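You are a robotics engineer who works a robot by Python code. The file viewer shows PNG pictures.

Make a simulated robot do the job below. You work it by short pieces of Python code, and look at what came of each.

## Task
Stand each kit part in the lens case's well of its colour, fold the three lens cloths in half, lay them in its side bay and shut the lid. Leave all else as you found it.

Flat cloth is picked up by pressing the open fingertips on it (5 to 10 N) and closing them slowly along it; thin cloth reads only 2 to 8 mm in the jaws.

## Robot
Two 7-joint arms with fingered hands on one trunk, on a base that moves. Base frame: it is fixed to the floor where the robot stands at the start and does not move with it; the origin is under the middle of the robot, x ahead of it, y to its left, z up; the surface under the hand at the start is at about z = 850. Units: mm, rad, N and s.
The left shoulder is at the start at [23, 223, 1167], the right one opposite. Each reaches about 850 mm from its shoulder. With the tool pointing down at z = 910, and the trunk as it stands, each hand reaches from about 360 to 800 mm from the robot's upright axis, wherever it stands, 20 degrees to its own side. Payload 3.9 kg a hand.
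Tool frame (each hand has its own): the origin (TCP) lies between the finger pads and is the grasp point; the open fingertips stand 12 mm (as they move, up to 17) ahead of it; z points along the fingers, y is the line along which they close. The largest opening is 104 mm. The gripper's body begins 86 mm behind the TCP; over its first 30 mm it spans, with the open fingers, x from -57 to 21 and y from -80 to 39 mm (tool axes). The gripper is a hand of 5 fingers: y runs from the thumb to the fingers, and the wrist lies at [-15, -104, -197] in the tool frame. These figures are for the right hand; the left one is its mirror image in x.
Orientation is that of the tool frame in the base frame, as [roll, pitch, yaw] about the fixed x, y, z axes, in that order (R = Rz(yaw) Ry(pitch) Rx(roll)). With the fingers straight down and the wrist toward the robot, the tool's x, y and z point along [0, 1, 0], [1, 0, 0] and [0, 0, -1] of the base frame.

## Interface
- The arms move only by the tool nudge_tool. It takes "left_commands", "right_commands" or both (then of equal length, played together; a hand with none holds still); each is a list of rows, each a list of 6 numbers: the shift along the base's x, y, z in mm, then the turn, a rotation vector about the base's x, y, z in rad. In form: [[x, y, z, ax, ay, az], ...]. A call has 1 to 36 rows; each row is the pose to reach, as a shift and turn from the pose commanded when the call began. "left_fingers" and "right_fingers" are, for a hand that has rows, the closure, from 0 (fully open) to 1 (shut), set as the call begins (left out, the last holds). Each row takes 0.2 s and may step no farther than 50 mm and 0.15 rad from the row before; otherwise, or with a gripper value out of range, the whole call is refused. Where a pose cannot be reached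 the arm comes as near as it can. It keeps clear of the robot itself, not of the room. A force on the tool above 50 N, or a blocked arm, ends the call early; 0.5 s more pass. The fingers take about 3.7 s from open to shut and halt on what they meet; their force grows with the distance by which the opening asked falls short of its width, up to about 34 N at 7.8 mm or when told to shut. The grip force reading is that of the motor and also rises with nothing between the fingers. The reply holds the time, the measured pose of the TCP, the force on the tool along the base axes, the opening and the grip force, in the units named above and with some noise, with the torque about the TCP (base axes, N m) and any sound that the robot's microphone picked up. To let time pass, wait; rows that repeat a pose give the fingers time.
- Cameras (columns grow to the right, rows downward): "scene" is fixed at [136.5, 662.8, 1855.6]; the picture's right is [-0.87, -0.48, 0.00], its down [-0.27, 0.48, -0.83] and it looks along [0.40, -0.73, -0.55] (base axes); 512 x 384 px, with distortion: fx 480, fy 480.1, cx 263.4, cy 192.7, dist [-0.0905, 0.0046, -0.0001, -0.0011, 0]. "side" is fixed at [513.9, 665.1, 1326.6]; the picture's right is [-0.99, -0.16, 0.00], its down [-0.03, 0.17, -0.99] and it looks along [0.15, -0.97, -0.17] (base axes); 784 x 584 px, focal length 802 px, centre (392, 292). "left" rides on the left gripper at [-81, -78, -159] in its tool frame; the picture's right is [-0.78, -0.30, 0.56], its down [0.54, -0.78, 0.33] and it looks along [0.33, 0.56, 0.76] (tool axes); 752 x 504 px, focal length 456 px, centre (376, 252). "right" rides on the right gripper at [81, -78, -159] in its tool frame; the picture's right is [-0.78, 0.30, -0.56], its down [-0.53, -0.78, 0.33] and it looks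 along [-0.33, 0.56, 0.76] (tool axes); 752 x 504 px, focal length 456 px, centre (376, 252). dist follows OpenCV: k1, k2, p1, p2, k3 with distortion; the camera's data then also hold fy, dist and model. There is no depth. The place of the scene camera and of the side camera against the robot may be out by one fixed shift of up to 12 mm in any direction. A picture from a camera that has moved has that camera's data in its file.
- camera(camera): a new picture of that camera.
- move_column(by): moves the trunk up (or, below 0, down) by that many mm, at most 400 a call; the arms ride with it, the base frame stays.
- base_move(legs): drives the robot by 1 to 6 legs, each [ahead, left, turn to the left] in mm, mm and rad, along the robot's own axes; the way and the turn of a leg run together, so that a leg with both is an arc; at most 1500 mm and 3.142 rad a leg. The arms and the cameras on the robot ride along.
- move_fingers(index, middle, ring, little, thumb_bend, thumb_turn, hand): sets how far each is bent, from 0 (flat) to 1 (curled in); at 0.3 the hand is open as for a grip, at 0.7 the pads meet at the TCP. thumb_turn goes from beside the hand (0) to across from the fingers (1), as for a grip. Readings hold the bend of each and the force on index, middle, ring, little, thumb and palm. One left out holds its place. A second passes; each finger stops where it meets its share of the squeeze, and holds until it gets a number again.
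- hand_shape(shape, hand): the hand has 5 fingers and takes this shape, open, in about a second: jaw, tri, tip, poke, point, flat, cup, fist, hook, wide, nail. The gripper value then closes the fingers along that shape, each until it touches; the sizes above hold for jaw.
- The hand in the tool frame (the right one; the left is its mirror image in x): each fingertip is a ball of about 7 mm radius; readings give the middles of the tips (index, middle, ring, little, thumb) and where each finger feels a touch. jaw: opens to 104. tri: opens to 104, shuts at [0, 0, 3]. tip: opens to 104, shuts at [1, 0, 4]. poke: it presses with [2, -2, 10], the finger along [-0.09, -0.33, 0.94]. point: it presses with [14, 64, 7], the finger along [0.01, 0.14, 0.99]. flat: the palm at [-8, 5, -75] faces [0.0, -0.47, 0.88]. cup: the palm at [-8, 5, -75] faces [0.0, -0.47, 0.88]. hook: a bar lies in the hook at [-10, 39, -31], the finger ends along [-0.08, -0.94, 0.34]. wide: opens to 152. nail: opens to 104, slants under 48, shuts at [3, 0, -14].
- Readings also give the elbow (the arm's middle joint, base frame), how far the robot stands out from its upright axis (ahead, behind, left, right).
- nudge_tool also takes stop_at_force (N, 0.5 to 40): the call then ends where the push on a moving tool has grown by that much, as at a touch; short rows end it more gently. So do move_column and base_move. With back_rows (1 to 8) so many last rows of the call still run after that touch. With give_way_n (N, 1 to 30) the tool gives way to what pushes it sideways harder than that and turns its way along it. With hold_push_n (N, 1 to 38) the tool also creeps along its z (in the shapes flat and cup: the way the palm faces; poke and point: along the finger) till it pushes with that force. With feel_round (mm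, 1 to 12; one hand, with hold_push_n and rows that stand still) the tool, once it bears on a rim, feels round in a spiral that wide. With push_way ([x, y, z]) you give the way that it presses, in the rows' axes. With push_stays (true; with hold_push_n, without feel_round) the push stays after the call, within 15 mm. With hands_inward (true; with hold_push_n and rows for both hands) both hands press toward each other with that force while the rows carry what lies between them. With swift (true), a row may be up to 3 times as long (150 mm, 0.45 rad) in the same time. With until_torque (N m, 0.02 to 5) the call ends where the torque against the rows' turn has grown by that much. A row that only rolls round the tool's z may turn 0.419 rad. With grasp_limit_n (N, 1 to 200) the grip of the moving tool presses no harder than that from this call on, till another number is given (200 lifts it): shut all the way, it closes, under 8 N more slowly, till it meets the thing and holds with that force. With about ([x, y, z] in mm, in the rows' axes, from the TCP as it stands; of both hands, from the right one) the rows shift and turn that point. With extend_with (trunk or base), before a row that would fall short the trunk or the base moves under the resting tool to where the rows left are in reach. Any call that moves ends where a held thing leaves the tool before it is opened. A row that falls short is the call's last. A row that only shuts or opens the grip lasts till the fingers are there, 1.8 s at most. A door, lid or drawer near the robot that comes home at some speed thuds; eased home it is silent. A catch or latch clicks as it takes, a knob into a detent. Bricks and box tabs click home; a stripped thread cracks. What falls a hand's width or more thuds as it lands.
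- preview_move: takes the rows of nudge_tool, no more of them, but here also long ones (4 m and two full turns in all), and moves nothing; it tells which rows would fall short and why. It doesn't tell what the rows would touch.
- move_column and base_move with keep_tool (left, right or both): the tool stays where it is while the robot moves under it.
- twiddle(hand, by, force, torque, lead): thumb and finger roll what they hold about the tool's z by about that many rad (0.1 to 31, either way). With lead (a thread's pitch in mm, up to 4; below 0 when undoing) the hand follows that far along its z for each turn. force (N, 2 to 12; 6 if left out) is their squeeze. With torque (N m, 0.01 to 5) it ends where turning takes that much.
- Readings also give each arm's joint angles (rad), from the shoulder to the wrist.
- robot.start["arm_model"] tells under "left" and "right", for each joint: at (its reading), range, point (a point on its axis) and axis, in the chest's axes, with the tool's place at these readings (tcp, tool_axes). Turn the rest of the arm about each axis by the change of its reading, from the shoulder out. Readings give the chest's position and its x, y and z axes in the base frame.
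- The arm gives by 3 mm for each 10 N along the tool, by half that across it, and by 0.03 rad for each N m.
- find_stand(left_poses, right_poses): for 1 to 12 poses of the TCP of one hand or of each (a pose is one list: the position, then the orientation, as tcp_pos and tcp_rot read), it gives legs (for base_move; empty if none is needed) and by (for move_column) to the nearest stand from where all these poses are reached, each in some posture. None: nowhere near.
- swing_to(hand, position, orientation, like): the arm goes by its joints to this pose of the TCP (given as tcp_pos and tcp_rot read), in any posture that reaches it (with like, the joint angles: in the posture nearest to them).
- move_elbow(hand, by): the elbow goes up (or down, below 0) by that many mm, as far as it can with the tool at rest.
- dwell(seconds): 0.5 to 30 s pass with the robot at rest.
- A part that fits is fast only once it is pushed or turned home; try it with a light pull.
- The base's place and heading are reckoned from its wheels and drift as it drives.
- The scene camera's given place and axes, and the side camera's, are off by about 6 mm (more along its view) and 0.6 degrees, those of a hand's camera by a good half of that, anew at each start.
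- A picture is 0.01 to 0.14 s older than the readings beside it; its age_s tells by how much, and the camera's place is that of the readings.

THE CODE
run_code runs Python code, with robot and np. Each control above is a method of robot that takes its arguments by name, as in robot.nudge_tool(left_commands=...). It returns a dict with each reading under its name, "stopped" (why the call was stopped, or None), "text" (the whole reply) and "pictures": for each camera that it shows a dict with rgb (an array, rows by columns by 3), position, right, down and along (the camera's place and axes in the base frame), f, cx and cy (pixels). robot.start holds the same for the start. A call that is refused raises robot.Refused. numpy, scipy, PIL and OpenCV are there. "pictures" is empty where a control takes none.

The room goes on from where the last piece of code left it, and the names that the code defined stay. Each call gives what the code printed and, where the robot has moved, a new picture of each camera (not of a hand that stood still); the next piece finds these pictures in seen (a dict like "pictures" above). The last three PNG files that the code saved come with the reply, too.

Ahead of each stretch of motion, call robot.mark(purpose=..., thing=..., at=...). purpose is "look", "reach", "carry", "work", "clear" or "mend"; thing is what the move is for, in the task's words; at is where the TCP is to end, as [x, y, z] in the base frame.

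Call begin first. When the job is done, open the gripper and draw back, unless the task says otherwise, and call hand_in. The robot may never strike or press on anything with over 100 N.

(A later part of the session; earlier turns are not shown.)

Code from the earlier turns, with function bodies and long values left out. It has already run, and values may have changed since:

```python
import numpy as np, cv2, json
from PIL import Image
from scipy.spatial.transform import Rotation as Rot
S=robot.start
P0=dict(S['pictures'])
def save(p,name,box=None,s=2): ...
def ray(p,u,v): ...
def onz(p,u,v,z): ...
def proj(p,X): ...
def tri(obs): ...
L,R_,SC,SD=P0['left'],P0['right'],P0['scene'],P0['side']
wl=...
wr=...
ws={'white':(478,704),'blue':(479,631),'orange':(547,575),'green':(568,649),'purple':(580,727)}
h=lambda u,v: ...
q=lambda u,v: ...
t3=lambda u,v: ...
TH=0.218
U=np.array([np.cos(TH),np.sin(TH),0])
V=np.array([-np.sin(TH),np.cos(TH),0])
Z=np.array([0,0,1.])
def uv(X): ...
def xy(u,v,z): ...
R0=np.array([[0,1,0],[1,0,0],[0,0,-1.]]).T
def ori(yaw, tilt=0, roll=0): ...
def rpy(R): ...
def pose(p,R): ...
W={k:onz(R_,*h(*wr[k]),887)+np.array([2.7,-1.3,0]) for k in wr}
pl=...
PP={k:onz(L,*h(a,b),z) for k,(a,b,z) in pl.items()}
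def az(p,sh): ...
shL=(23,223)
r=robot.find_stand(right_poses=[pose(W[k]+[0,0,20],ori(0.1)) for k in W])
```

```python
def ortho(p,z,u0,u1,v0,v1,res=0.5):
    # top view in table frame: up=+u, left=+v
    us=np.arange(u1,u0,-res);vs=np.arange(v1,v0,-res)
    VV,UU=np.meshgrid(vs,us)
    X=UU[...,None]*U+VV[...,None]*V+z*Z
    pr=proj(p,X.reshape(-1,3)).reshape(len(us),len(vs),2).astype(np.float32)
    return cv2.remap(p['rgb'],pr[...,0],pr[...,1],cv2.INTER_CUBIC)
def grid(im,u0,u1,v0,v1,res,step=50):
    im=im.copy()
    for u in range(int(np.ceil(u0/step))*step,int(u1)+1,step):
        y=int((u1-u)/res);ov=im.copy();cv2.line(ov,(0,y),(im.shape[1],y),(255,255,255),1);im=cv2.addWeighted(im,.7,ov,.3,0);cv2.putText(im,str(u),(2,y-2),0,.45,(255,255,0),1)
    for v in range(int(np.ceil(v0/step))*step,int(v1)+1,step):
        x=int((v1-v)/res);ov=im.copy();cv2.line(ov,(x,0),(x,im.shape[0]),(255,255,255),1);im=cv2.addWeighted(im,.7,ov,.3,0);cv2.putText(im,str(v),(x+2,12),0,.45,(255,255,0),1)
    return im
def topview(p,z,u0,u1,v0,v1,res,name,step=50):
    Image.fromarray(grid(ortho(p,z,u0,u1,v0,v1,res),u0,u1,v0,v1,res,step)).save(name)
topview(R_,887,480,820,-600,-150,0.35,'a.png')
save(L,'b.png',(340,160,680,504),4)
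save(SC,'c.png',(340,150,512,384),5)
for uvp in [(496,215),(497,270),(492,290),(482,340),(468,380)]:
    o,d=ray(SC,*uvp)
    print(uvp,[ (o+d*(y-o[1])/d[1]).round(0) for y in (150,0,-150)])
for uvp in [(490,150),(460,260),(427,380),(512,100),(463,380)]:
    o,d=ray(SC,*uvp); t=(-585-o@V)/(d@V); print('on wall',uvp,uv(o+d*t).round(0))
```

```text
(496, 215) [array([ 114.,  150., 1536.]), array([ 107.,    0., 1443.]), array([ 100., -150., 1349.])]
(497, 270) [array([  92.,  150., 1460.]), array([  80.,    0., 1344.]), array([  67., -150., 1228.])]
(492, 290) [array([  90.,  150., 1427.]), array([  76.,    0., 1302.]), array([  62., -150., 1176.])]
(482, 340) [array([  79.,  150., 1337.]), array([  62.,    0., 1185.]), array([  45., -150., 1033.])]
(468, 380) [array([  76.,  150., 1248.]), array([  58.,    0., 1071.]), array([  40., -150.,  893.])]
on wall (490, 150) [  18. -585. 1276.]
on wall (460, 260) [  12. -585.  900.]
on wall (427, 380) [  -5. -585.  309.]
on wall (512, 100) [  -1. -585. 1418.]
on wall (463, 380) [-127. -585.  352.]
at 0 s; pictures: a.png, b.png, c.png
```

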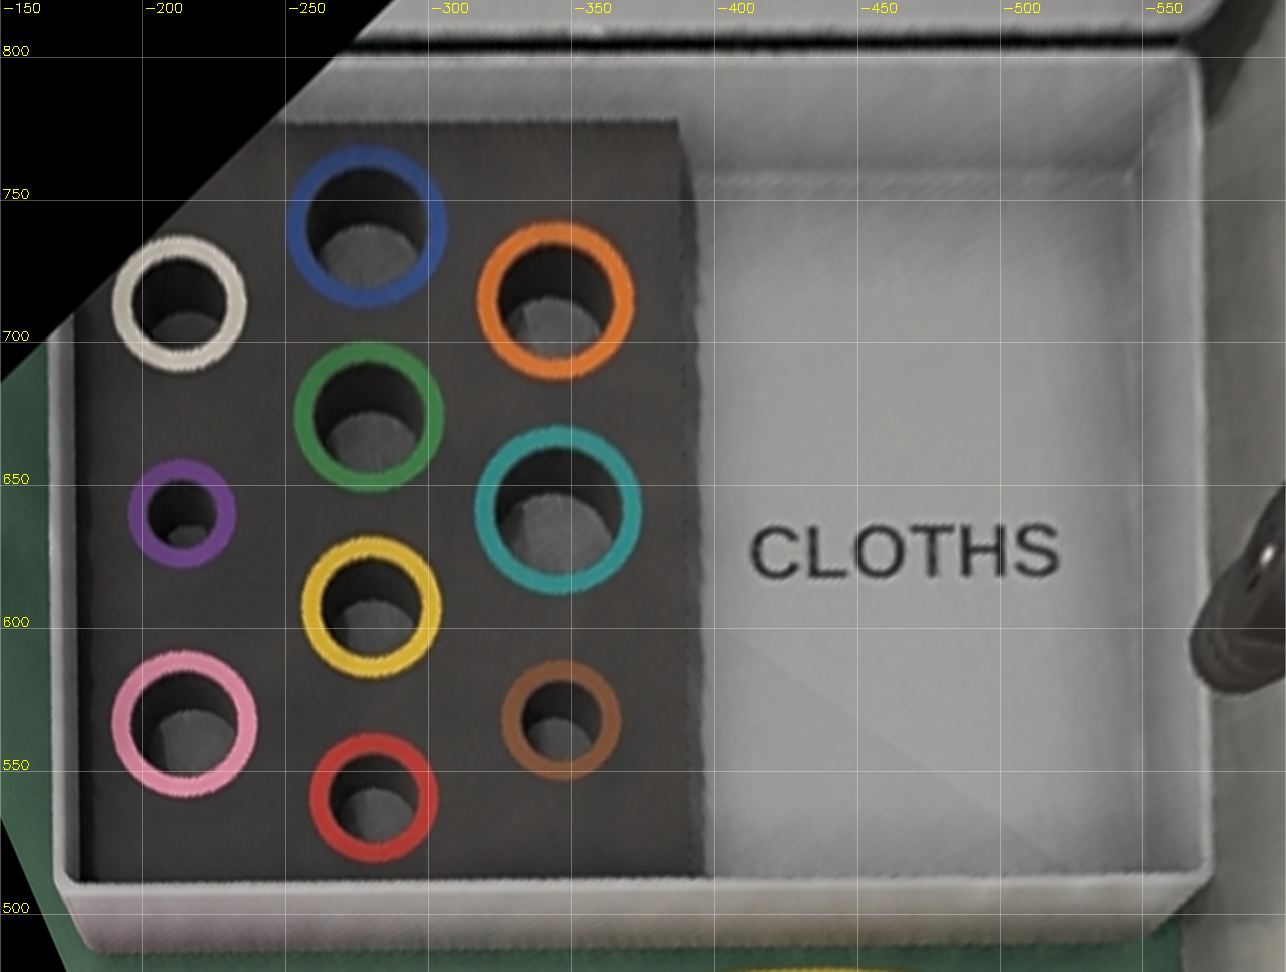

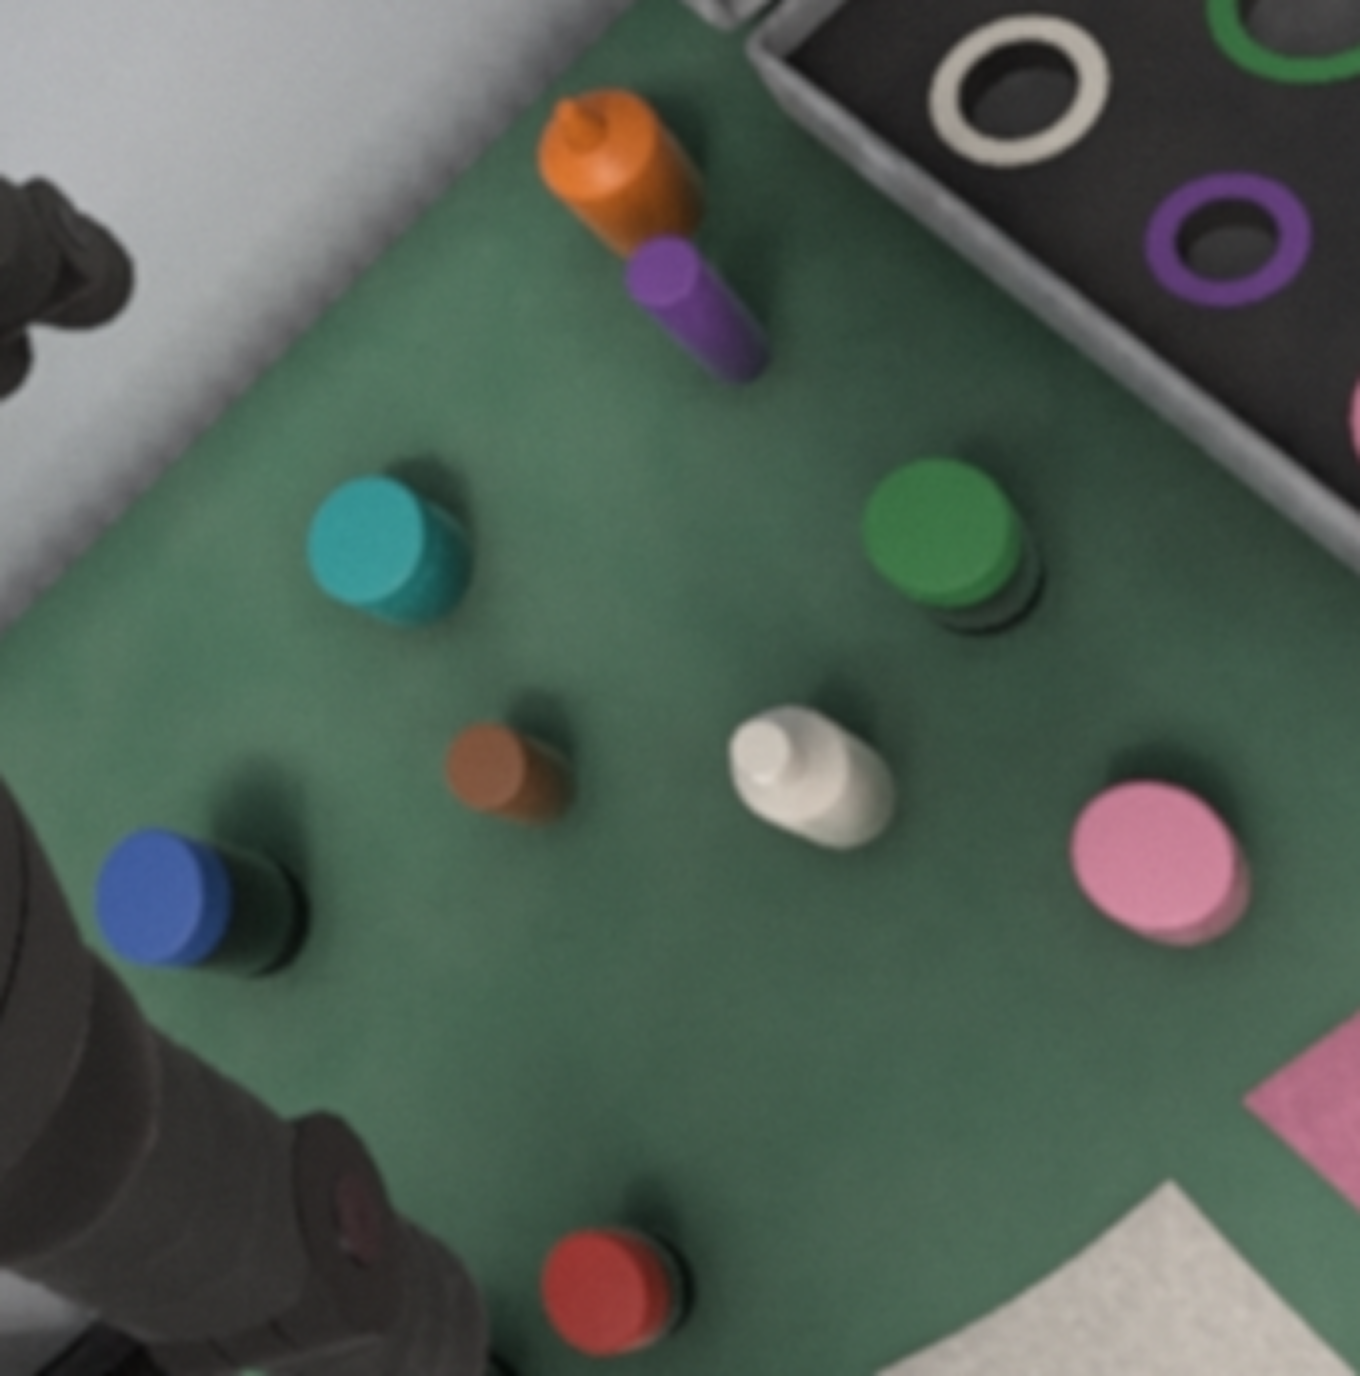

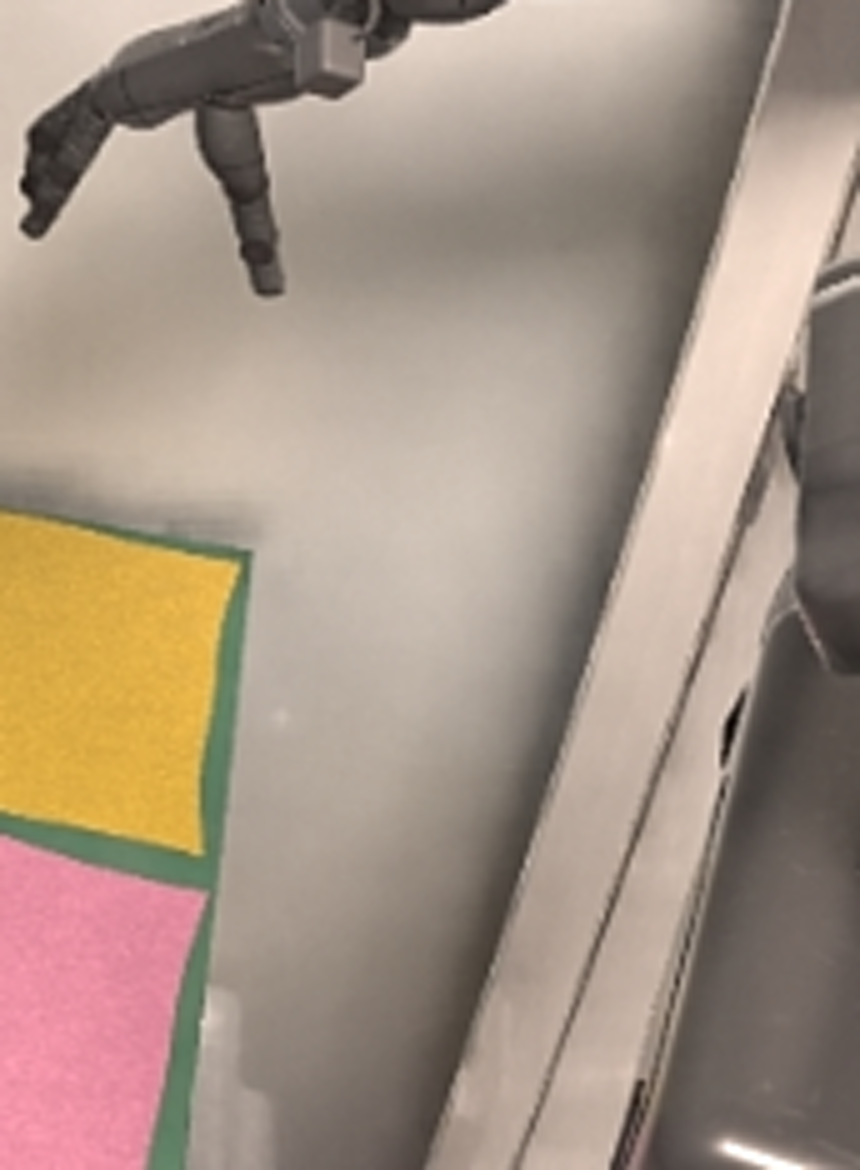

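```python
LOG=[];PICS=[]
ST={k:v for k,v in S.items() if k!='pictures'}
def upd(r,show=True,hands=('left','right')):
    for k,v in r.items():
        if k!='pictures': ST[k]=v
    LOG.append({k:v for k,v in r.items() if k!='pictures'})
    if show: print(r['text'])
    return r
def cur(hand): return np.array(ST[hand+'_tcp_pos'],float),Rot.from_euler('xyz',ST[hand+'_tcp_rot']).as_matrix()
robot.mark(purpose='reach',thing='kit parts',at=[541,-156,1195])
r=upd(robot.base_move(legs=[[70,0,0.33]]))
print(r['pictures'].keys())
```

```text
clock: 3.0
left_tcp_pos: [546.2, 122.7, 1252.8]
left_tcp_rot: [-3.14, -0.002, 1.63]
left_contact_force: [-0.1, -0.3, -0.1]
left_wrist_torque: [0.04, -0.03, 0.03]
left_finger_gap: 103.5
left_grasp_force: 0.1
left_shape: jaw
left_bend: [0.3, 0.3, 0.3, 0.3, 0.3, 0.97]
left_finger forces: [0.0, 0.1, 0.1, 0.0, 0.0, 0.0]
left_fingertips: [[-6.2, 57.9, 3.5], [12.0, 59.5, 3.7], [27.9, 59.9, 0.4], [42.6, 56.7, -19.3], [0.6, -59.5, 2.1]]
left_joint angles: [2.025, 0.396, -1.258, 1.368, -1.831, 1.737, -2.225]
left_elbow: [296.0, 350.0, 1296.0]
right_tcp_pos: [424.5, -290.5, 1194.7]
right_tcp_rot: [-3.14, -0.003, 1.63]
right_contact_force: [0.3, 0.1, 0.4]
right_wrist_torque: [-0.01, 0.06, 0.0]
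right_finger_gap: 103.8
right_grasp_force: 0.0
right_shape: jaw
right_bend: [0.3, 0.3, 0.3, 0.3, 0.3, 0.97]
right_finger forces: [0.0, 0.0, 0.1, 0.0, 0.1, 0.1]
right_fingertips: [[6.4, 58.4, 2.6], [-11.1, 59.8, 3.6], [-27.2, 59.2, 0.0], [-43.0, 57.2, -19.4], [-0.6, -58.5, 1.5]]
right_joint angles: [0.19, 2.429, 0.136, 2.039, -0.988, 0.859, -2.608]
right_elbow: [45.0, -434.0, 1417.0]
trunk travel left (down, up): [-283.0, 108.0]
robot x, y, heading: [11.8, 1.1, 0.06]
stands out: [620.0, 380.0, 410.0, 510.0]
chest position: [-3.7, -1.8, 1168.4]
chest axes: [[0.9972, 0.0598, -0.0444], [-0.0598, 0.9982, 0.0009], [0.0444, 0.0018, 0.999]]
stops so far: 1
stopped in leg 1: the robot was blocked (the scanner: something stands in an arm's way); the commanded pose is now the measured one
dict_keys([])
at 3 s; pictures: scene, right, left, side
```

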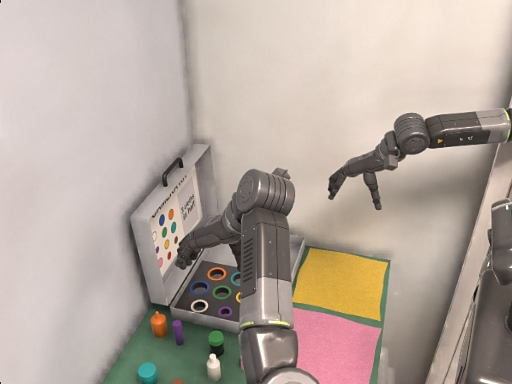

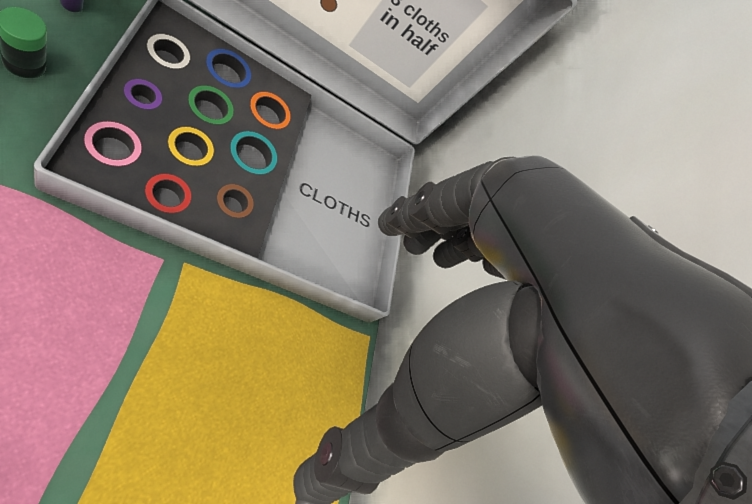

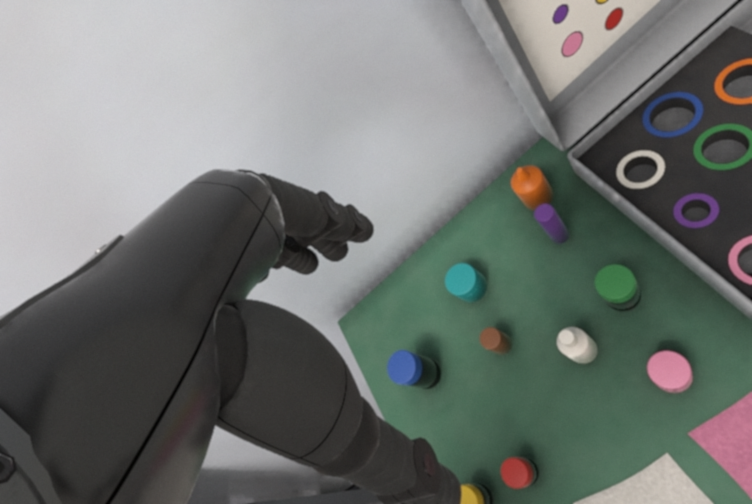

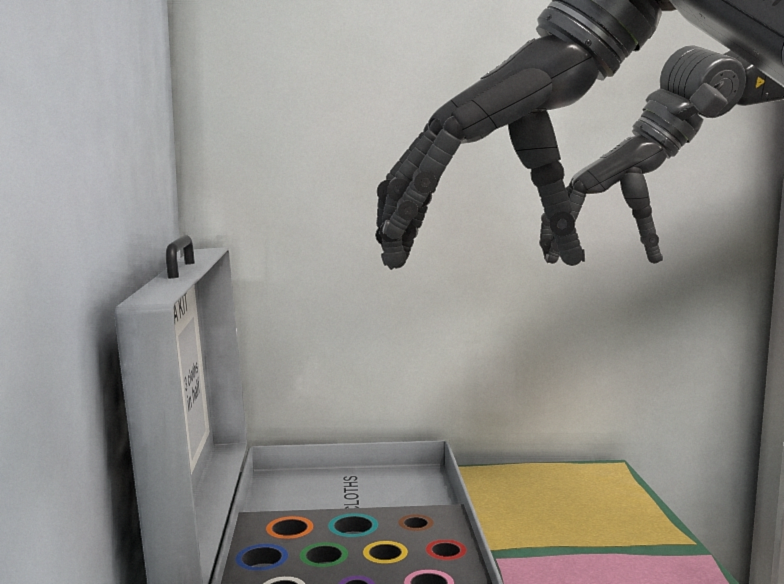

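```python
P1=dict(seen)
from scipy.optimize import least_squares
AM=S['arm_model']
def chest():
    return np.array(ST['chest position'],float),np.array(ST['chest axes'],float).T
def fk(hand,qs,ch=None):
    m=AM[hand];Rr=np.eye(3);t=np.zeros(3);pts=[]
    for a,p,ax,qq in zip(m['at'],m['point'],m['axis'],qs):
        p=np.array(p);ax=np.array(ax);ax=ax/np.linalg.norm(ax)
        pts.append(Rr@p+t)
        Ri=Rot.from_rotvec(ax*(qq-a)).as_matrix()
        t=Rr@(p-Ri@p)+t;Rr=Rr@Ri
    cp,cR=ch or chest()
    return cp+cR@(Rr@np.array(m['tcp'])+t),cR@Rr@np.array(m['tool_axes']).T,np.array([cp+cR@p for p in pts])
for hd in('left','right'):
    p,R,pts=fk(hd,ST[hd+'_joint angles']);print(p,cur(hd)[0],pts[3],ST[hd+'_elbow'],(R.T@(pts[5]-p)).round(0),(R.T@(pts[6]-p)).round(0))
# door frame: vertical edge seen by both fixed cameras
def vline(obs):
    A=[];b=[]
    for p,u,v in obs:
        o,d=ray(p,u,v);n=np.array([-d[1],d[0]]);n/=np.linalg.norm(n);A.append(n);b.append(n@o[:2])
    x=np.linalg.lstsq(np.array(A),np.array(b),rcond=None)[0];return uv([x[0],x[1],0])
print('frame edge',vline([(SC,490,150),(SC,427,380),(SD,750,580),(SD,782,140)]))
print('room corner',vline([(SC,182,20),(SD,170,50)]))
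print('table left-far corner',uv(onz(P1['left'],338,322,851)),uv(onz(P1['left'],385,430,851)))
save(P1['side'],'a.png',(600,0,784,584),3);save(P1['scene'],'b.png',(380,60,512,384),4);save(P1['left'],'c.png',(150,300,752,504),2.5)
```

```text
[ 545.445  123.709 1254.103] [ 546.2  122.7 1252.8] [ 296.435  349.713 1296.463] [296.0, 350.0, 1296.0] [  15. -104. -197.] [  15.  -71. -153.]
[ 423.417 -289.157 1195.546] [ 424.5 -290.5 1194.7] [  44.669 -433.757 1417.143] [45.0, -434.0, 1417.0] [ -15. -104. -197.] [ -15.  -71. -153.]
frame edge [  -0.896 -619.365    0.   ]
room corner [ 880.851 -624.737    0.   ]
table left-far corner [858.311 226.865 851.   ] [673.216 232.341 851.   ]
at 3 s; pictures: a.png, b.png, c.png
```

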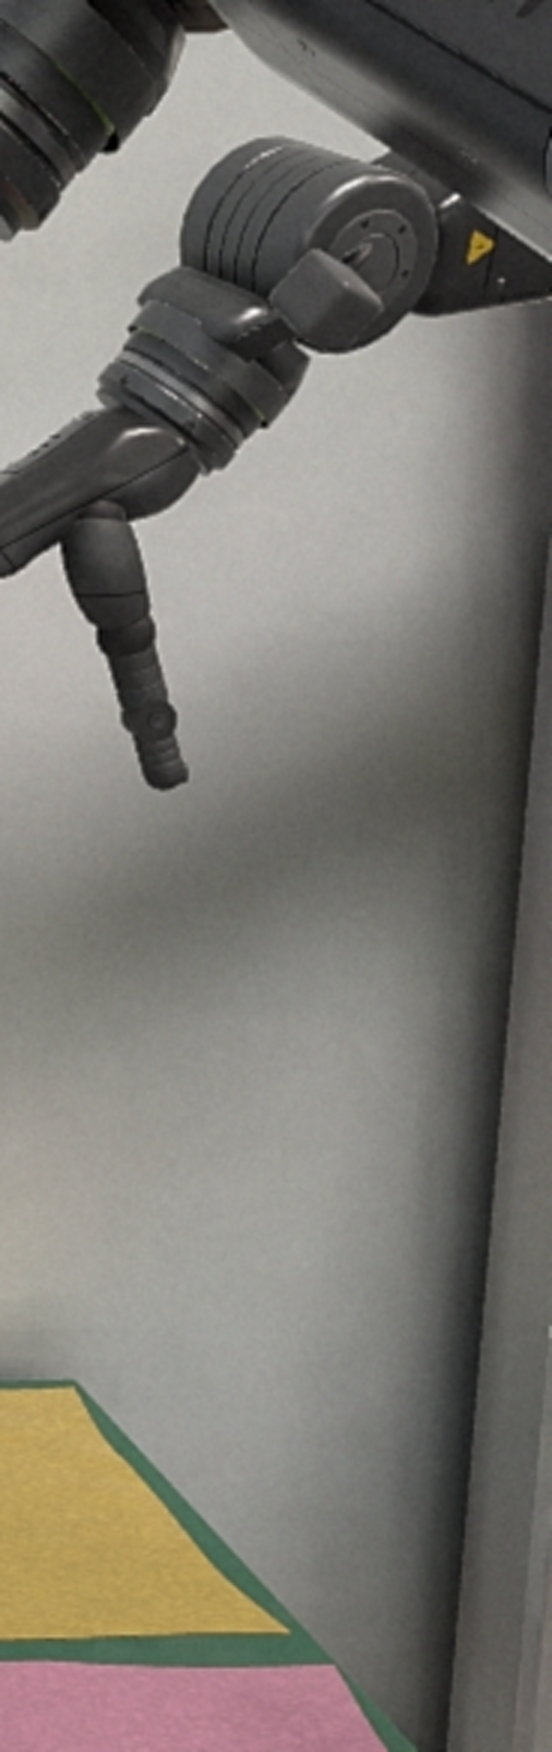

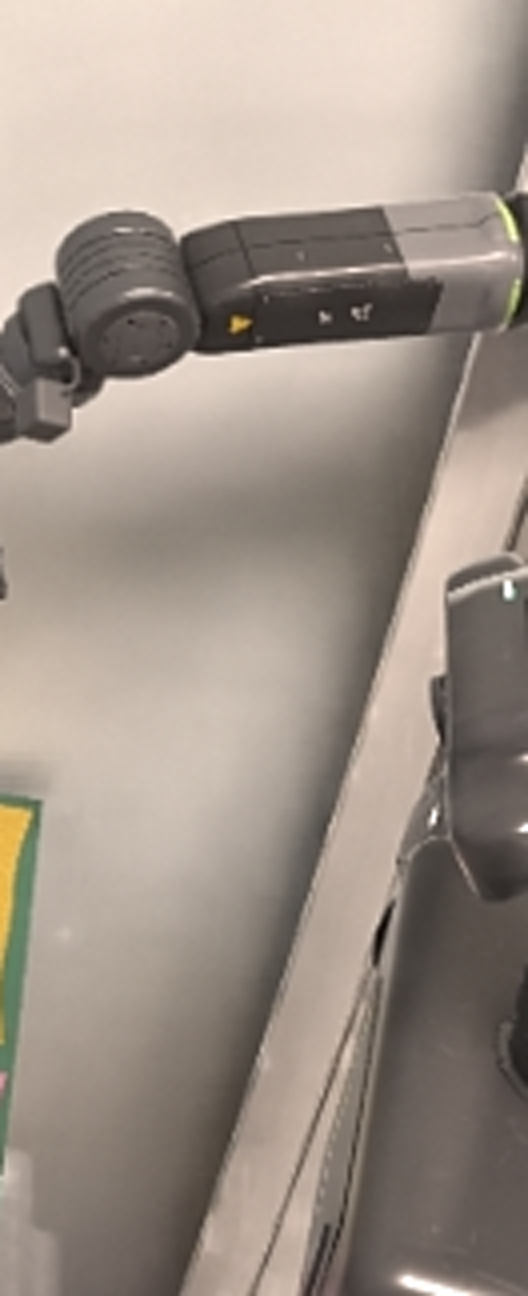

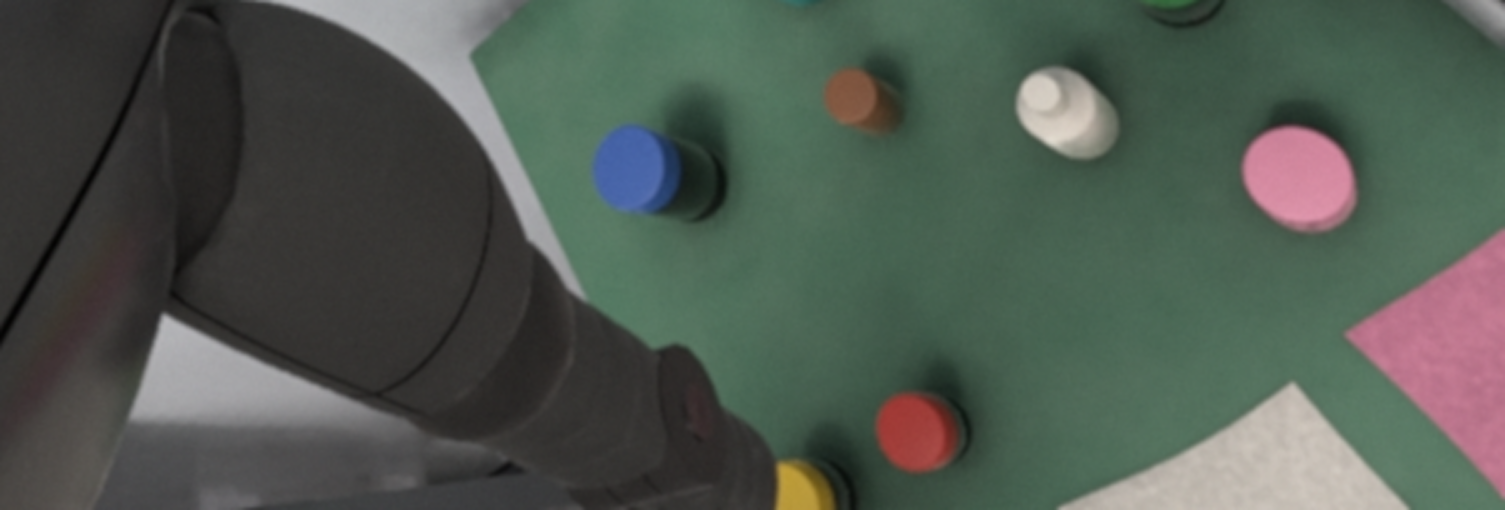

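```python
def ik(hand,p,R,q0,ch=None,wreg=0.02,qref=None):
    lo,hi=np.array(AM[hand]['range']).T
    q0=np.clip(np.array(q0,float),lo+1e-3,hi-1e-3);qref=q0 if qref is None else qref
    def f(qq):
        pp,RR,_=fk(hand,qq,ch)
        return np.r_[(pp-p)/100,Rot.from_matrix(RR@R.T).as_rotvec()*3,wreg*(qq-qref)]
    s=least_squares(f,q0,bounds=(lo,hi),max_nfev=60)
    e=f(s.x);return s.x,np.linalg.norm(e[:3])*100,np.linalg.norm(e[3:6])/3
CAMT={}
for hd in('left','right'):
    p,R=np.array(S[hd+'_tcp_pos']),Rot.from_euler('xyz',S[hd+'_tcp_rot']).as_matrix();c=P0[hd]
    CAMT[hd]=(R.T@(c['position']-p),R.T@np.array([c['right'],c['down'],c['along']]).T);print(CAMT[hd])
def camat(hand,p,R):
    t,Rc=CAMT[hand];A=R@Rc
    return dict(position=p+R@t,right=A[:,0],down=A[:,1],along=A[:,2],f=456.3,cx=376.,cy=252.)
maskL=np.zeros((504,752),np.uint8)
cv2.fillPoly(maskL,[np.array([(0,320),(215,168),(270,175),(372,215),(372,240),(310,275),(245,300),(330,335),(370,405),(430,440),(462,504),(380,504),(215,420),(190,504),(0,504)])],1)
pL,RL=cur('left');qL=ST['left_joint angles']
roi=np.array([[x,y,z] for x in(150,250,350,450,550) for y in(430,520) for z in(850,1000,1150,1300)],float)
wr_=pL+RL@np.array([15,-104,-197.])
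out=[]
for yaw in(0,.3,.6,.9):
  for rl in(-.3,0,.3,.6):
    for pt in(-.3,0,.3,.6):
      D=Rot.from_euler('z',yaw)*Rot.from_euler('x',rl)*Rot.from_euler('y',pt);R=D.as_matrix()@RL
      for dz in(0,-100):
        p=wr_+[0,0,dz]-R@np.array([15,-104,-197.])
        c=camat('left',p,R);px=proj(c,roi);ok=((roi-c['position'])@c['along']>0)&(px[:,0]>0)&(px[:,0]<751)&(px[:,1]>0)&(px[:,1]<503)
        vis=sum(1 for a,o in zip(px,ok) if o and not maskL[int(a[1]),int(a[0])])
        if vis>=18:
            qq,e1,e2=ik('left',p,R,qL);out.append((vis,yaw,rl,pt,dz,round(e1,1),round(e2,2),p.round(0),qq.round(2),fk('left',qq)[2][3].round(0)))
for o in sorted(out,key=lambda a:-a[0]): print(o)
```

```text
(array([ -81.284,  -77.152, -157.831]), array([[-0.776,  0.535,  0.333],
       [-0.297, -0.777,  0.555],
       [ 0.556,  0.332,  0.762]]))
(array([  80.136,  -78.539, -159.915]), array([[-0.776, -0.535, -0.335],
       [ 0.296, -0.777,  0.555],
       [-0.557,  0.332,  0.761]]))
(32, 0.9, 0.6, 0, 0, np.float64(0.0), np.float64(0.0), array([ 425.,  278., 1282.]), array([ 2.68,  0.23, -2.37,  1.36, -1.27,  2.01, -1.95]), array([ 187.,  295., 1442.]))
(30, 0.6, 0.6, 0.3, 0, np.float64(0.0), np.float64(0.0), array([ 410.,  251., 1264.]), array([ 2.64,  0.26, -2.3 ,  1.36, -1.14,  2.01, -2.08]), array([ 194.,  305., 1435.]))
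(29, 0.3, 0.6, 0.6, 0, np.float64(0.0), np.float64(0.0), array([ 383.,  237., 1262.]), array([ 2.67,  0.24, -2.36,  1.36, -0.97,  2.01, -2.29]), array([ 188.,  297., 1441.]))
(28, 0, 0.6, 0.6, 0, np.float64(0.0), np.float64(0.0), array([ 417.,  249., 1262.]), array([ 2.55,  0.33, -2.13,  1.36, -1.24,  2.01, -2.5 ]), array([ 212.,  325., 1415.]))
(26, 0.9, 0.3, 0.3, 0, np.float64(0.0), np.float64(0.0), array([ 423.,  199., 1238.]), array([ 2.52,  0.34, -2.08,  1.36, -1.08,  2.01, -1.56]), array([ 217.,  330., 1409.]))
(26, 0.9, 0.6, 0, -100, np.float64(0.0), np.float64(0.0), array([ 425.,  278., 1182.]), array([ 2.48,  0.37, -2.23,  1.6 , -1.38,  2.01, -1.65]), array([ 226.,  339., 1397.]))
(25, 0.3, 0.6, 0.3, 0, np.float64(0.0), np.float64(0.0), array([ 447.,  255., 1264.]), array([ 2.5 ,  0.36, -2.03,  1.36, -1.43,  2.01, -2.29]), array([ 222.,  334., 1404.]))
(25, 0.6, 0.6, 0.6, 0, np.float64(0.8), np.float64(0.0), array([ 354.,  214., 1262.]), array([ 2.77,  0.12, -2.57,  1.37, -0.69,  2.01, -2.1 ]), array([ 168.,  263., 1459.]))
(24, 0.9, 0.6, 0.3, 0, np.float64(0.0), np.float64(0.0), array([ 376.,  236., 1264.]), array([ 2.76,  0.13, -2.55,  1.36, -0.84,  2.01, -1.91]), array([ 170.,  265., 1457.]))
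(23, 0.6, 0.6, 0, 0, np.float64(0.0), np.float64(0.0), array([ 469.,  276., 1282.]), array([ 2.51,  0.35, -2.05,  1.36, -1.6 ,  2.01, -2.15]), array([ 220.,  332., 1406.]))
(22, 0.3, 0.6, 0.6, -100, np.float64(0.0), np.float64(0.0), array([ 383.,  237., 1162.]), array([ 2.4 ,  0.42, -2.1 ,  1.6 , -1.16,  2.01, -1.97]), array([ 238.,  354., 1377.]))
(22, 0.6, 0.6, 0.3, -100, np.float64(0.0), np.float64(0.0), array([ 410.,  251., 1164.]), array([ 2.4 ,  0.41, -2.11,  1.6 , -1.3 ,  2.01, -1.79]), array([ 238.,  353., 1378.]))
(22, 0.9, 0.3, 0, 0, np.float64(0.0), np.float64(0.0), array([ 467.,  244., 1259.]), array([ 2.5 ,  0.36, -2.03,  1.36, -1.44,  2.01, -1.68]), array([ 222.,  334., 1403.]))
(21, 0.6, 0.3, 0.3, 0, np.float64(0.0), np.float64(0.0), array([ 444.,  201., 1238.]), array([ 2.41,  0.39, -1.89,  1.36, -1.28,  2.01, -1.82]), array([ 236.,  344., 1385.]))
(19, 0, 0.6, 0.3, 0, np.float64(0.0), np.float64(0.0), array([ 483.,  248., 1264.]), array([ 2.32,  0.41, -1.73,  1.36, -1.7 ,  2.01, -2.54]), array([ 252.,  351., 1364.]))
(19, 0.6, 0.3, 0.6, 0, np.float64(0.0), np.float64(0.0), array([ 389.,  164., 1236.]), array([ 2.49,  0.36, -2.02,  1.36, -0.88,  2.01, -1.73]), array([ 223.,  335., 1402.]))
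(19, 0.9, 0.6, -0.3, 0, np.float64(0.0), np.float64(0.0), array([ 476.,  306., 1315.]), array([ 2.58,  0.31, -2.18,  1.36, -1.72,  2.01, -2.05]), array([ 207.,  320., 1421.]))
(19, 0.9, 0.6, 0.3, -100, np.float64(0.0), np.float64(0.0), array([ 376.,  236., 1164.]), array([ 2.5 ,  0.35, -2.25,  1.6 , -1.04,  2.01, -1.53]), array([ 224.,  335., 1401.]))
(18, 0, 0.6, 0.6, -100, np.float64(0.0), np.float64(0.0), array([ 417.,  249., 1162.]), array([ 2.3 ,  0.46, -1.95,  1.6 , -1.4 ,  2.01, -2.25]), array([ 252.,  367., 1352.]))
(18, 0.3, 0.3, 0.6, 0, np.float64(0.0), np.float64(0.0), array([ 401.,  179., 1236.]), array([ 2.44,  0.38, -1.94,  1.36, -1.03,  2.01, -2.02]), array([ 232.,  341., 1391.]))
(18, 0.6, 0.6, 0.6, -100, np.float64(0.0), np.float64(0.0), array([ 354.,  214., 1162.]), array([ 2.46,  0.38, -2.2 ,  1.6 , -0.93,  2.01, -1.7 ]), array([ 229.,  342., 1393.]))
(18, 0.9, 0.6, -0.3, -100, np.float64(0.0), np.float64(0.0), array([ 476.,  306., 1215.]), array([ 2.44,  0.4 , -2.15,  1.6 , -1.76,  2.01, -1.78]), array([ 233.,  348., 1386.]))
(18, 0.9, 0.6, 0.6, 0, np.float64(15.1), np.float64(0.05), array([ 334.,  185., 1262.]), array([ 2.8 ,  0.14, -2.57,  1.45, -0.5 ,  2.01, -1.75]), array([ 158.,  268., 1463.]))
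at 3 s; pictures: none, as the robot has not moved
```

```python
from scipy.spatial.transform import Slerp, RotationSpline
from scipy.interpolate import PchipInterpolator, CubicSpline
CMD={hd:cur(hd) for hd in('left','right')}
def sync(hands=('left','right')):
    for hd in hands: CMD[hd]=cur(hd)
def dense(hand,wps,blend=0.5,n=40):
    # polyline through the waypoints with rounded corners; returns positions and rotvecs relative to CMD
    p0,Rc=CMD[hand];pts=[np.zeros(6)];R_prev=Rc
    for w in wps:
        p,R=w[0],(w[1] if len(w)>1 and w[1] is not None else R_prev);R_prev=R
        pts.append(np.r_[np.array(p,float)-p0,Rot.from_matrix(R@Rc.T).as_rotvec()*300])
    out=[pts[0]];last=pts[0]
    for i in range(1,len(pts)-1):
        a,b,c=pts[i-1],pts[i],pts[i+1];la,lc=np.linalg.norm(b-a),np.linalg.norm(c-b)
        if la<1e-6 or lc<1e-6: continue
        rad=wps[i-1][2] if len(wps[i-1])>2 else 1e9
        s=b+(a-b)*min(blend,rad/la);e=b+(c-b)*min(blend,rad/lc)
        out+=[last+(s-last)*t for t in np.linspace(0,1,n)[1:]]
        out+=[(1-t)**2*s+2*t*(1-t)*b+t*t*e for t in np.linspace(0,1,n)[1:]];last=e
    out+=[last+(pts[-1]-last)*t for t in np.linspace(0,1,n)[1:]]
    return np.array(out)
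def rows_for(hand,wps,step=40,nrows=None,ease=True,blend=0.5):
    D=dense(hand,wps,blend);d=np.diff(D,axis=0)
    s=np.r_[0,np.cumsum(np.maximum(np.linalg.norm(d[:,:3],axis=1),np.linalg.norm(d[:,3:],axis=1)*1.1))]
    N=nrows or max(1,int(np.ceil(s[-1]/step))+(1 if ease and s[-1]>step else 0))
    w=np.ones(N)
    if ease and N>2: w[0]=w[-1]=0.5
    ss=np.cumsum(w)/w.sum()*s[-1]
    rows=np.stack([np.interp(ss,s+np.arange(len(s))*1e-9,D[:,i]) for i in range(6)],1);rows[:,3:]/=300
    return rows
def brief(r,hands):
    for hd in hands:
        p,R=cur(hd)
        print(f"[{r['clock']:.1f}] {hd} uv{uv(p).round(1)} err{(p-CMD[hd][0]).round(1)} {np.linalg.norm(Rot.from_matrix(R@CMD[hd][1].T).as_rotvec()):.3f} F{r[hd+'_contact_force']} gap {r[hd+'_finger_gap']} gf {r[hd+'_grasp_force']} ff{r[hd+'_finger forces']} elbow{uv(r[hd+'_elbow']).round(0)} q{r[hd+'_joint angles']}")
    known=('clock','left_','right_','trunk','robot x','stands out','chest')
    ex=[l for l in r['text'].split('\n') if not l.startswith(known) or 'touch' in l or 'mean' in l]
    if ex: print('   ',' | '.join(ex))
def play(rows,fing=None,quiet=False,**kw):
    a={}
    for hd,rw in rows.items():
        a[hd+'_commands']=[[float(x) for x in row] for row in rw]
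        if fing and fing.get(hd) is not None: a[hd+'_fingers']=float(fing[hd])
    r=upd(robot.nudge_tool(**a,**kw),False)
    for hd,rw in rows.items():
        p0,Rc=CMD[hd];CMD[hd]=(p0+np.array(rw[-1][:3]),Rot.from_rotvec(rw[-1][3:]).as_matrix()@Rc)
    if not quiet: brief(r,rows.keys())
    if r['stopped'] or 'commanded pose is now' in r['text'] or 'hold_push_n' in kw or 'give_way_n' in kw or 'about' in kw: sync(rows.keys())
    for k,pc in r['pictures'].items():
        if k in('left','right'): PICS.append((k,pc,cur(k),dict(ST)))
    return r
def go(hand,wps,f=None,step=40,nrows=None,blend=0.5,ease=True,**kw):
    return play({hand:rows_for(hand,wps,step,nrows,ease,blend)},{hand:f},**kw)
def go2(wl,wr,fl=None,fr=None,step=40,**kw):
    N=max(len(rows_for('left',wl,step)),len(rows_for('right',wr,step)))
    return play({'left':rows_for('left',wl,nrows=N),'right':rows_for('right',wr,nrows=N)},{'left':fl,'right':fr},**kw)
def prev(hand,wps,step=100):
    r=robot.preview_move(**{hand+'_commands':rows_for(hand,wps,step,ease=False).tolist()});print(r['text']);return r
Rlook=(Rot.from_euler('z',.6)*Rot.from_euler('x',.6)*Rot.from_euler('y',.3)).as_matrix()@RL
plook=np.array([410,245,1264.])
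r=prev('left',[(plook,Rlook)],40)
```

```text
every row is in reach
left fingertips at the last pose, as now bent (base frame): [[449.0, 285.0, 1247.0], [441.0, 297.0, 1256.0], [435.0, 307.0, 1268.0], [436.0, 309.0, 1293.0], [369.0, 204.0, 1276.0]]
at 3 s; pictures: scene, side
```

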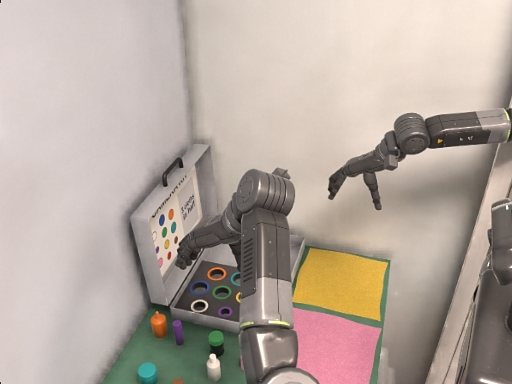

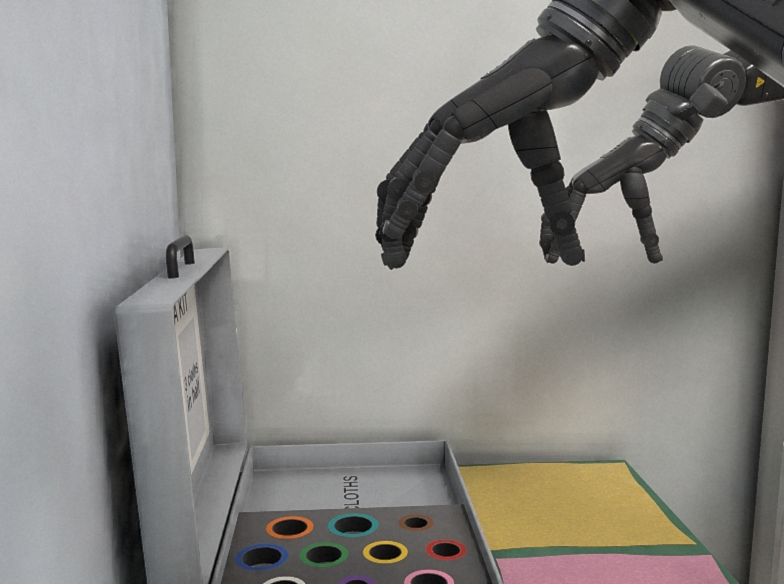

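```python
robot.mark(purpose='look',thing='room left of the counter',at=plook.tolist())
r=go('left',[(plook,Rlook)],step=25)
print(r['stands out'],r['pictures'].keys())
```

```text
[6.9] left uv[ 453.   151.9 1264.2] err[-0.6  1.3  0.2] 0.003 F[0.0, -0.4, 0.1] gap 103.5 gf 0.0 ff[0.0, 0.0, 0.0, 0.1, 0.0, 0.0] elbow[ 255.  254. 1435.] q[2.646, 0.257, -2.297, 1.363, -1.136, 2.009, -2.073]
    left joints allow a turn about the tool's z of: [1.222, -0.349] | stops so far: 1
[490.0, 380.0, 370.0, 510.0] dict_keys([])
at 7 s; pictures: scene, left, side
```

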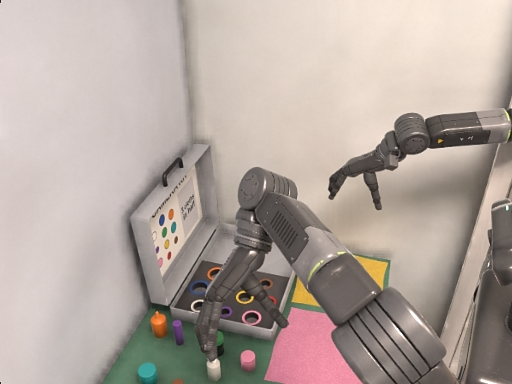

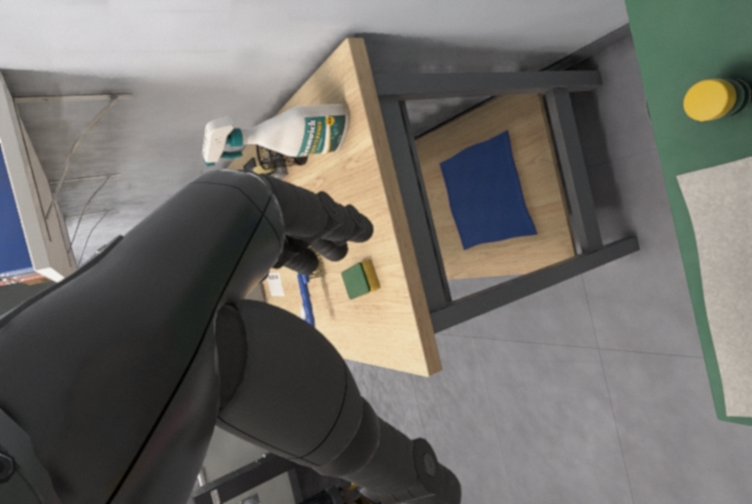

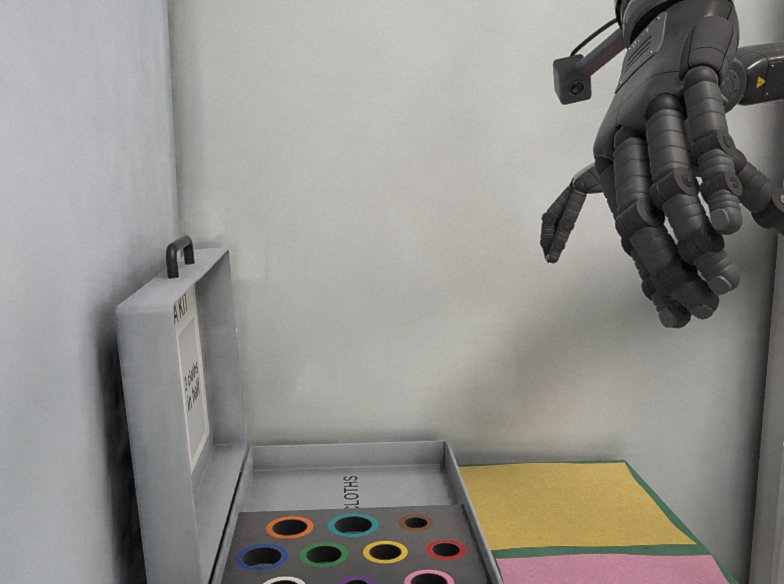

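```python
P2=dict(seen)
c=P2['left']
print('yellow top',tri([(P1['left'],470,497),(c,707,100)]),uv(onz(c,707,100,905)))
print('white cloth',uv(onz(c,677,176,851)),uv(onz(c,726,417,851)),'table',uv(onz(c,718,420,851)),uv(onz(c,626,0,851)))
print('bench',uv(onz(c,354,37,900)),uv(onz(c,429,376,900)),uv(onz(c,638,245,0)),uv(onz(c,598,80,0)))
PP['yellow']=onz(c,707,100,905)
maskR=maskL[:,::-1]
def simview(p,R,name):
    c=camat('right',p,R);im=np.full((504,752,3),90,np.uint8);im[maskR>0]=30
    for k in PP:
        a=proj(c,PP[k]);cv2.circle(im,tuple(int(x) for x in a),10,(255,255,255),1);cv2.putText(im,k,tuple(int(x) for x in a),0,.5,(255,255,0))
        a=proj(c,W[k]);cv2.circle(im,tuple(int(x) for x in a),10,(0,255,255),1);cv2.putText(im,k,tuple(int(x) for x in a),0,.5,(0,255,255))
    Image.fromarray(im).save(name)
simview(xy(520,-95,1080),ori(TH+.35),'a.png')
simview(xy(520,-95,1080),ori(TH+.6),'b.png')
# where the hand must be now so that it arrives there after the drive
def T2(x,y,a): return np.array([x,y,0]),Rot.from_euler('z',a).as_matrix()
b0=T2(*ST['robot x, y, heading']);bt=xy(70,25,0);b1=T2(bt[0],bt[1],.31)
pv,Rv=xy(520,-95,1080),ori(TH+.45)
pnow=b0[0]+b0[1]@b1[1].T@(pv-b1[0]);Rnow=b0[1]@b1[1].T@Rv
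print(uv(pnow));r=prev('right',[(pnow,Rnow)],40)
qq=ST['right_joint angles']
for row in rows_for('right',[(pnow,Rnow)],40):
    qq,e1,e2=ik('right',CMD['right'][0]+row[:3],Rot.from_rotvec(row[3:]).as_matrix()@CMD['right'][1],qq);print(qq.round(2),uv(fk('right',qq)[2][3]).round(0))
```

```text
yellow top (array([501.813, 319.042, 773.044]), [2.2, 2.2]) [543.262 155.24  905.   ]
white cloth [485.719 213.241 851.   ] [233.084 214.637 851.   ] table [228.035 222.634 851.   ] [671.534 225.944 851.   ]
bench [837.245 638.715 900.   ] [231.97  649.019 900.   ] [293.694 734.217  -0.   ] [796.663 747.861   0.   ]
[ 418.081 -229.079 1080.   ]
every row is in reach
right fingertips at the last pose, as now bent (base frame): [[507.0, -103.0, 1078.0], [515.0, -118.0, 1077.0], [522.0, -134.0, 1081.0], [526.0, -148.0, 1100.0], [403.0, -156.0, 1079.0]]
[ 0.15  2.44  0.16  2.06 -1.    0.81 -2.59] [ -40. -432. 1419.]
[ 0.06  2.47  0.21  2.1  -1.03  0.71 -2.56] [ -16. -426. 1426.]
[-0.04  2.52  0.26  2.13 -1.06  0.61 -2.52] [  11. -416. 1434.]
[-0.15  2.57  0.32  2.14 -1.13  0.53 -2.46] [  42. -409. 1436.]
[-0.28  2.57  0.43  2.14 -1.29  0.51 -2.34] [  78. -412. 1425.]
[-0.36  2.57  0.49  2.13 -1.37  0.51 -2.28] [  96. -414. 1418.]
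at 7 s; pictures: scene, side, a.png, b.png
```

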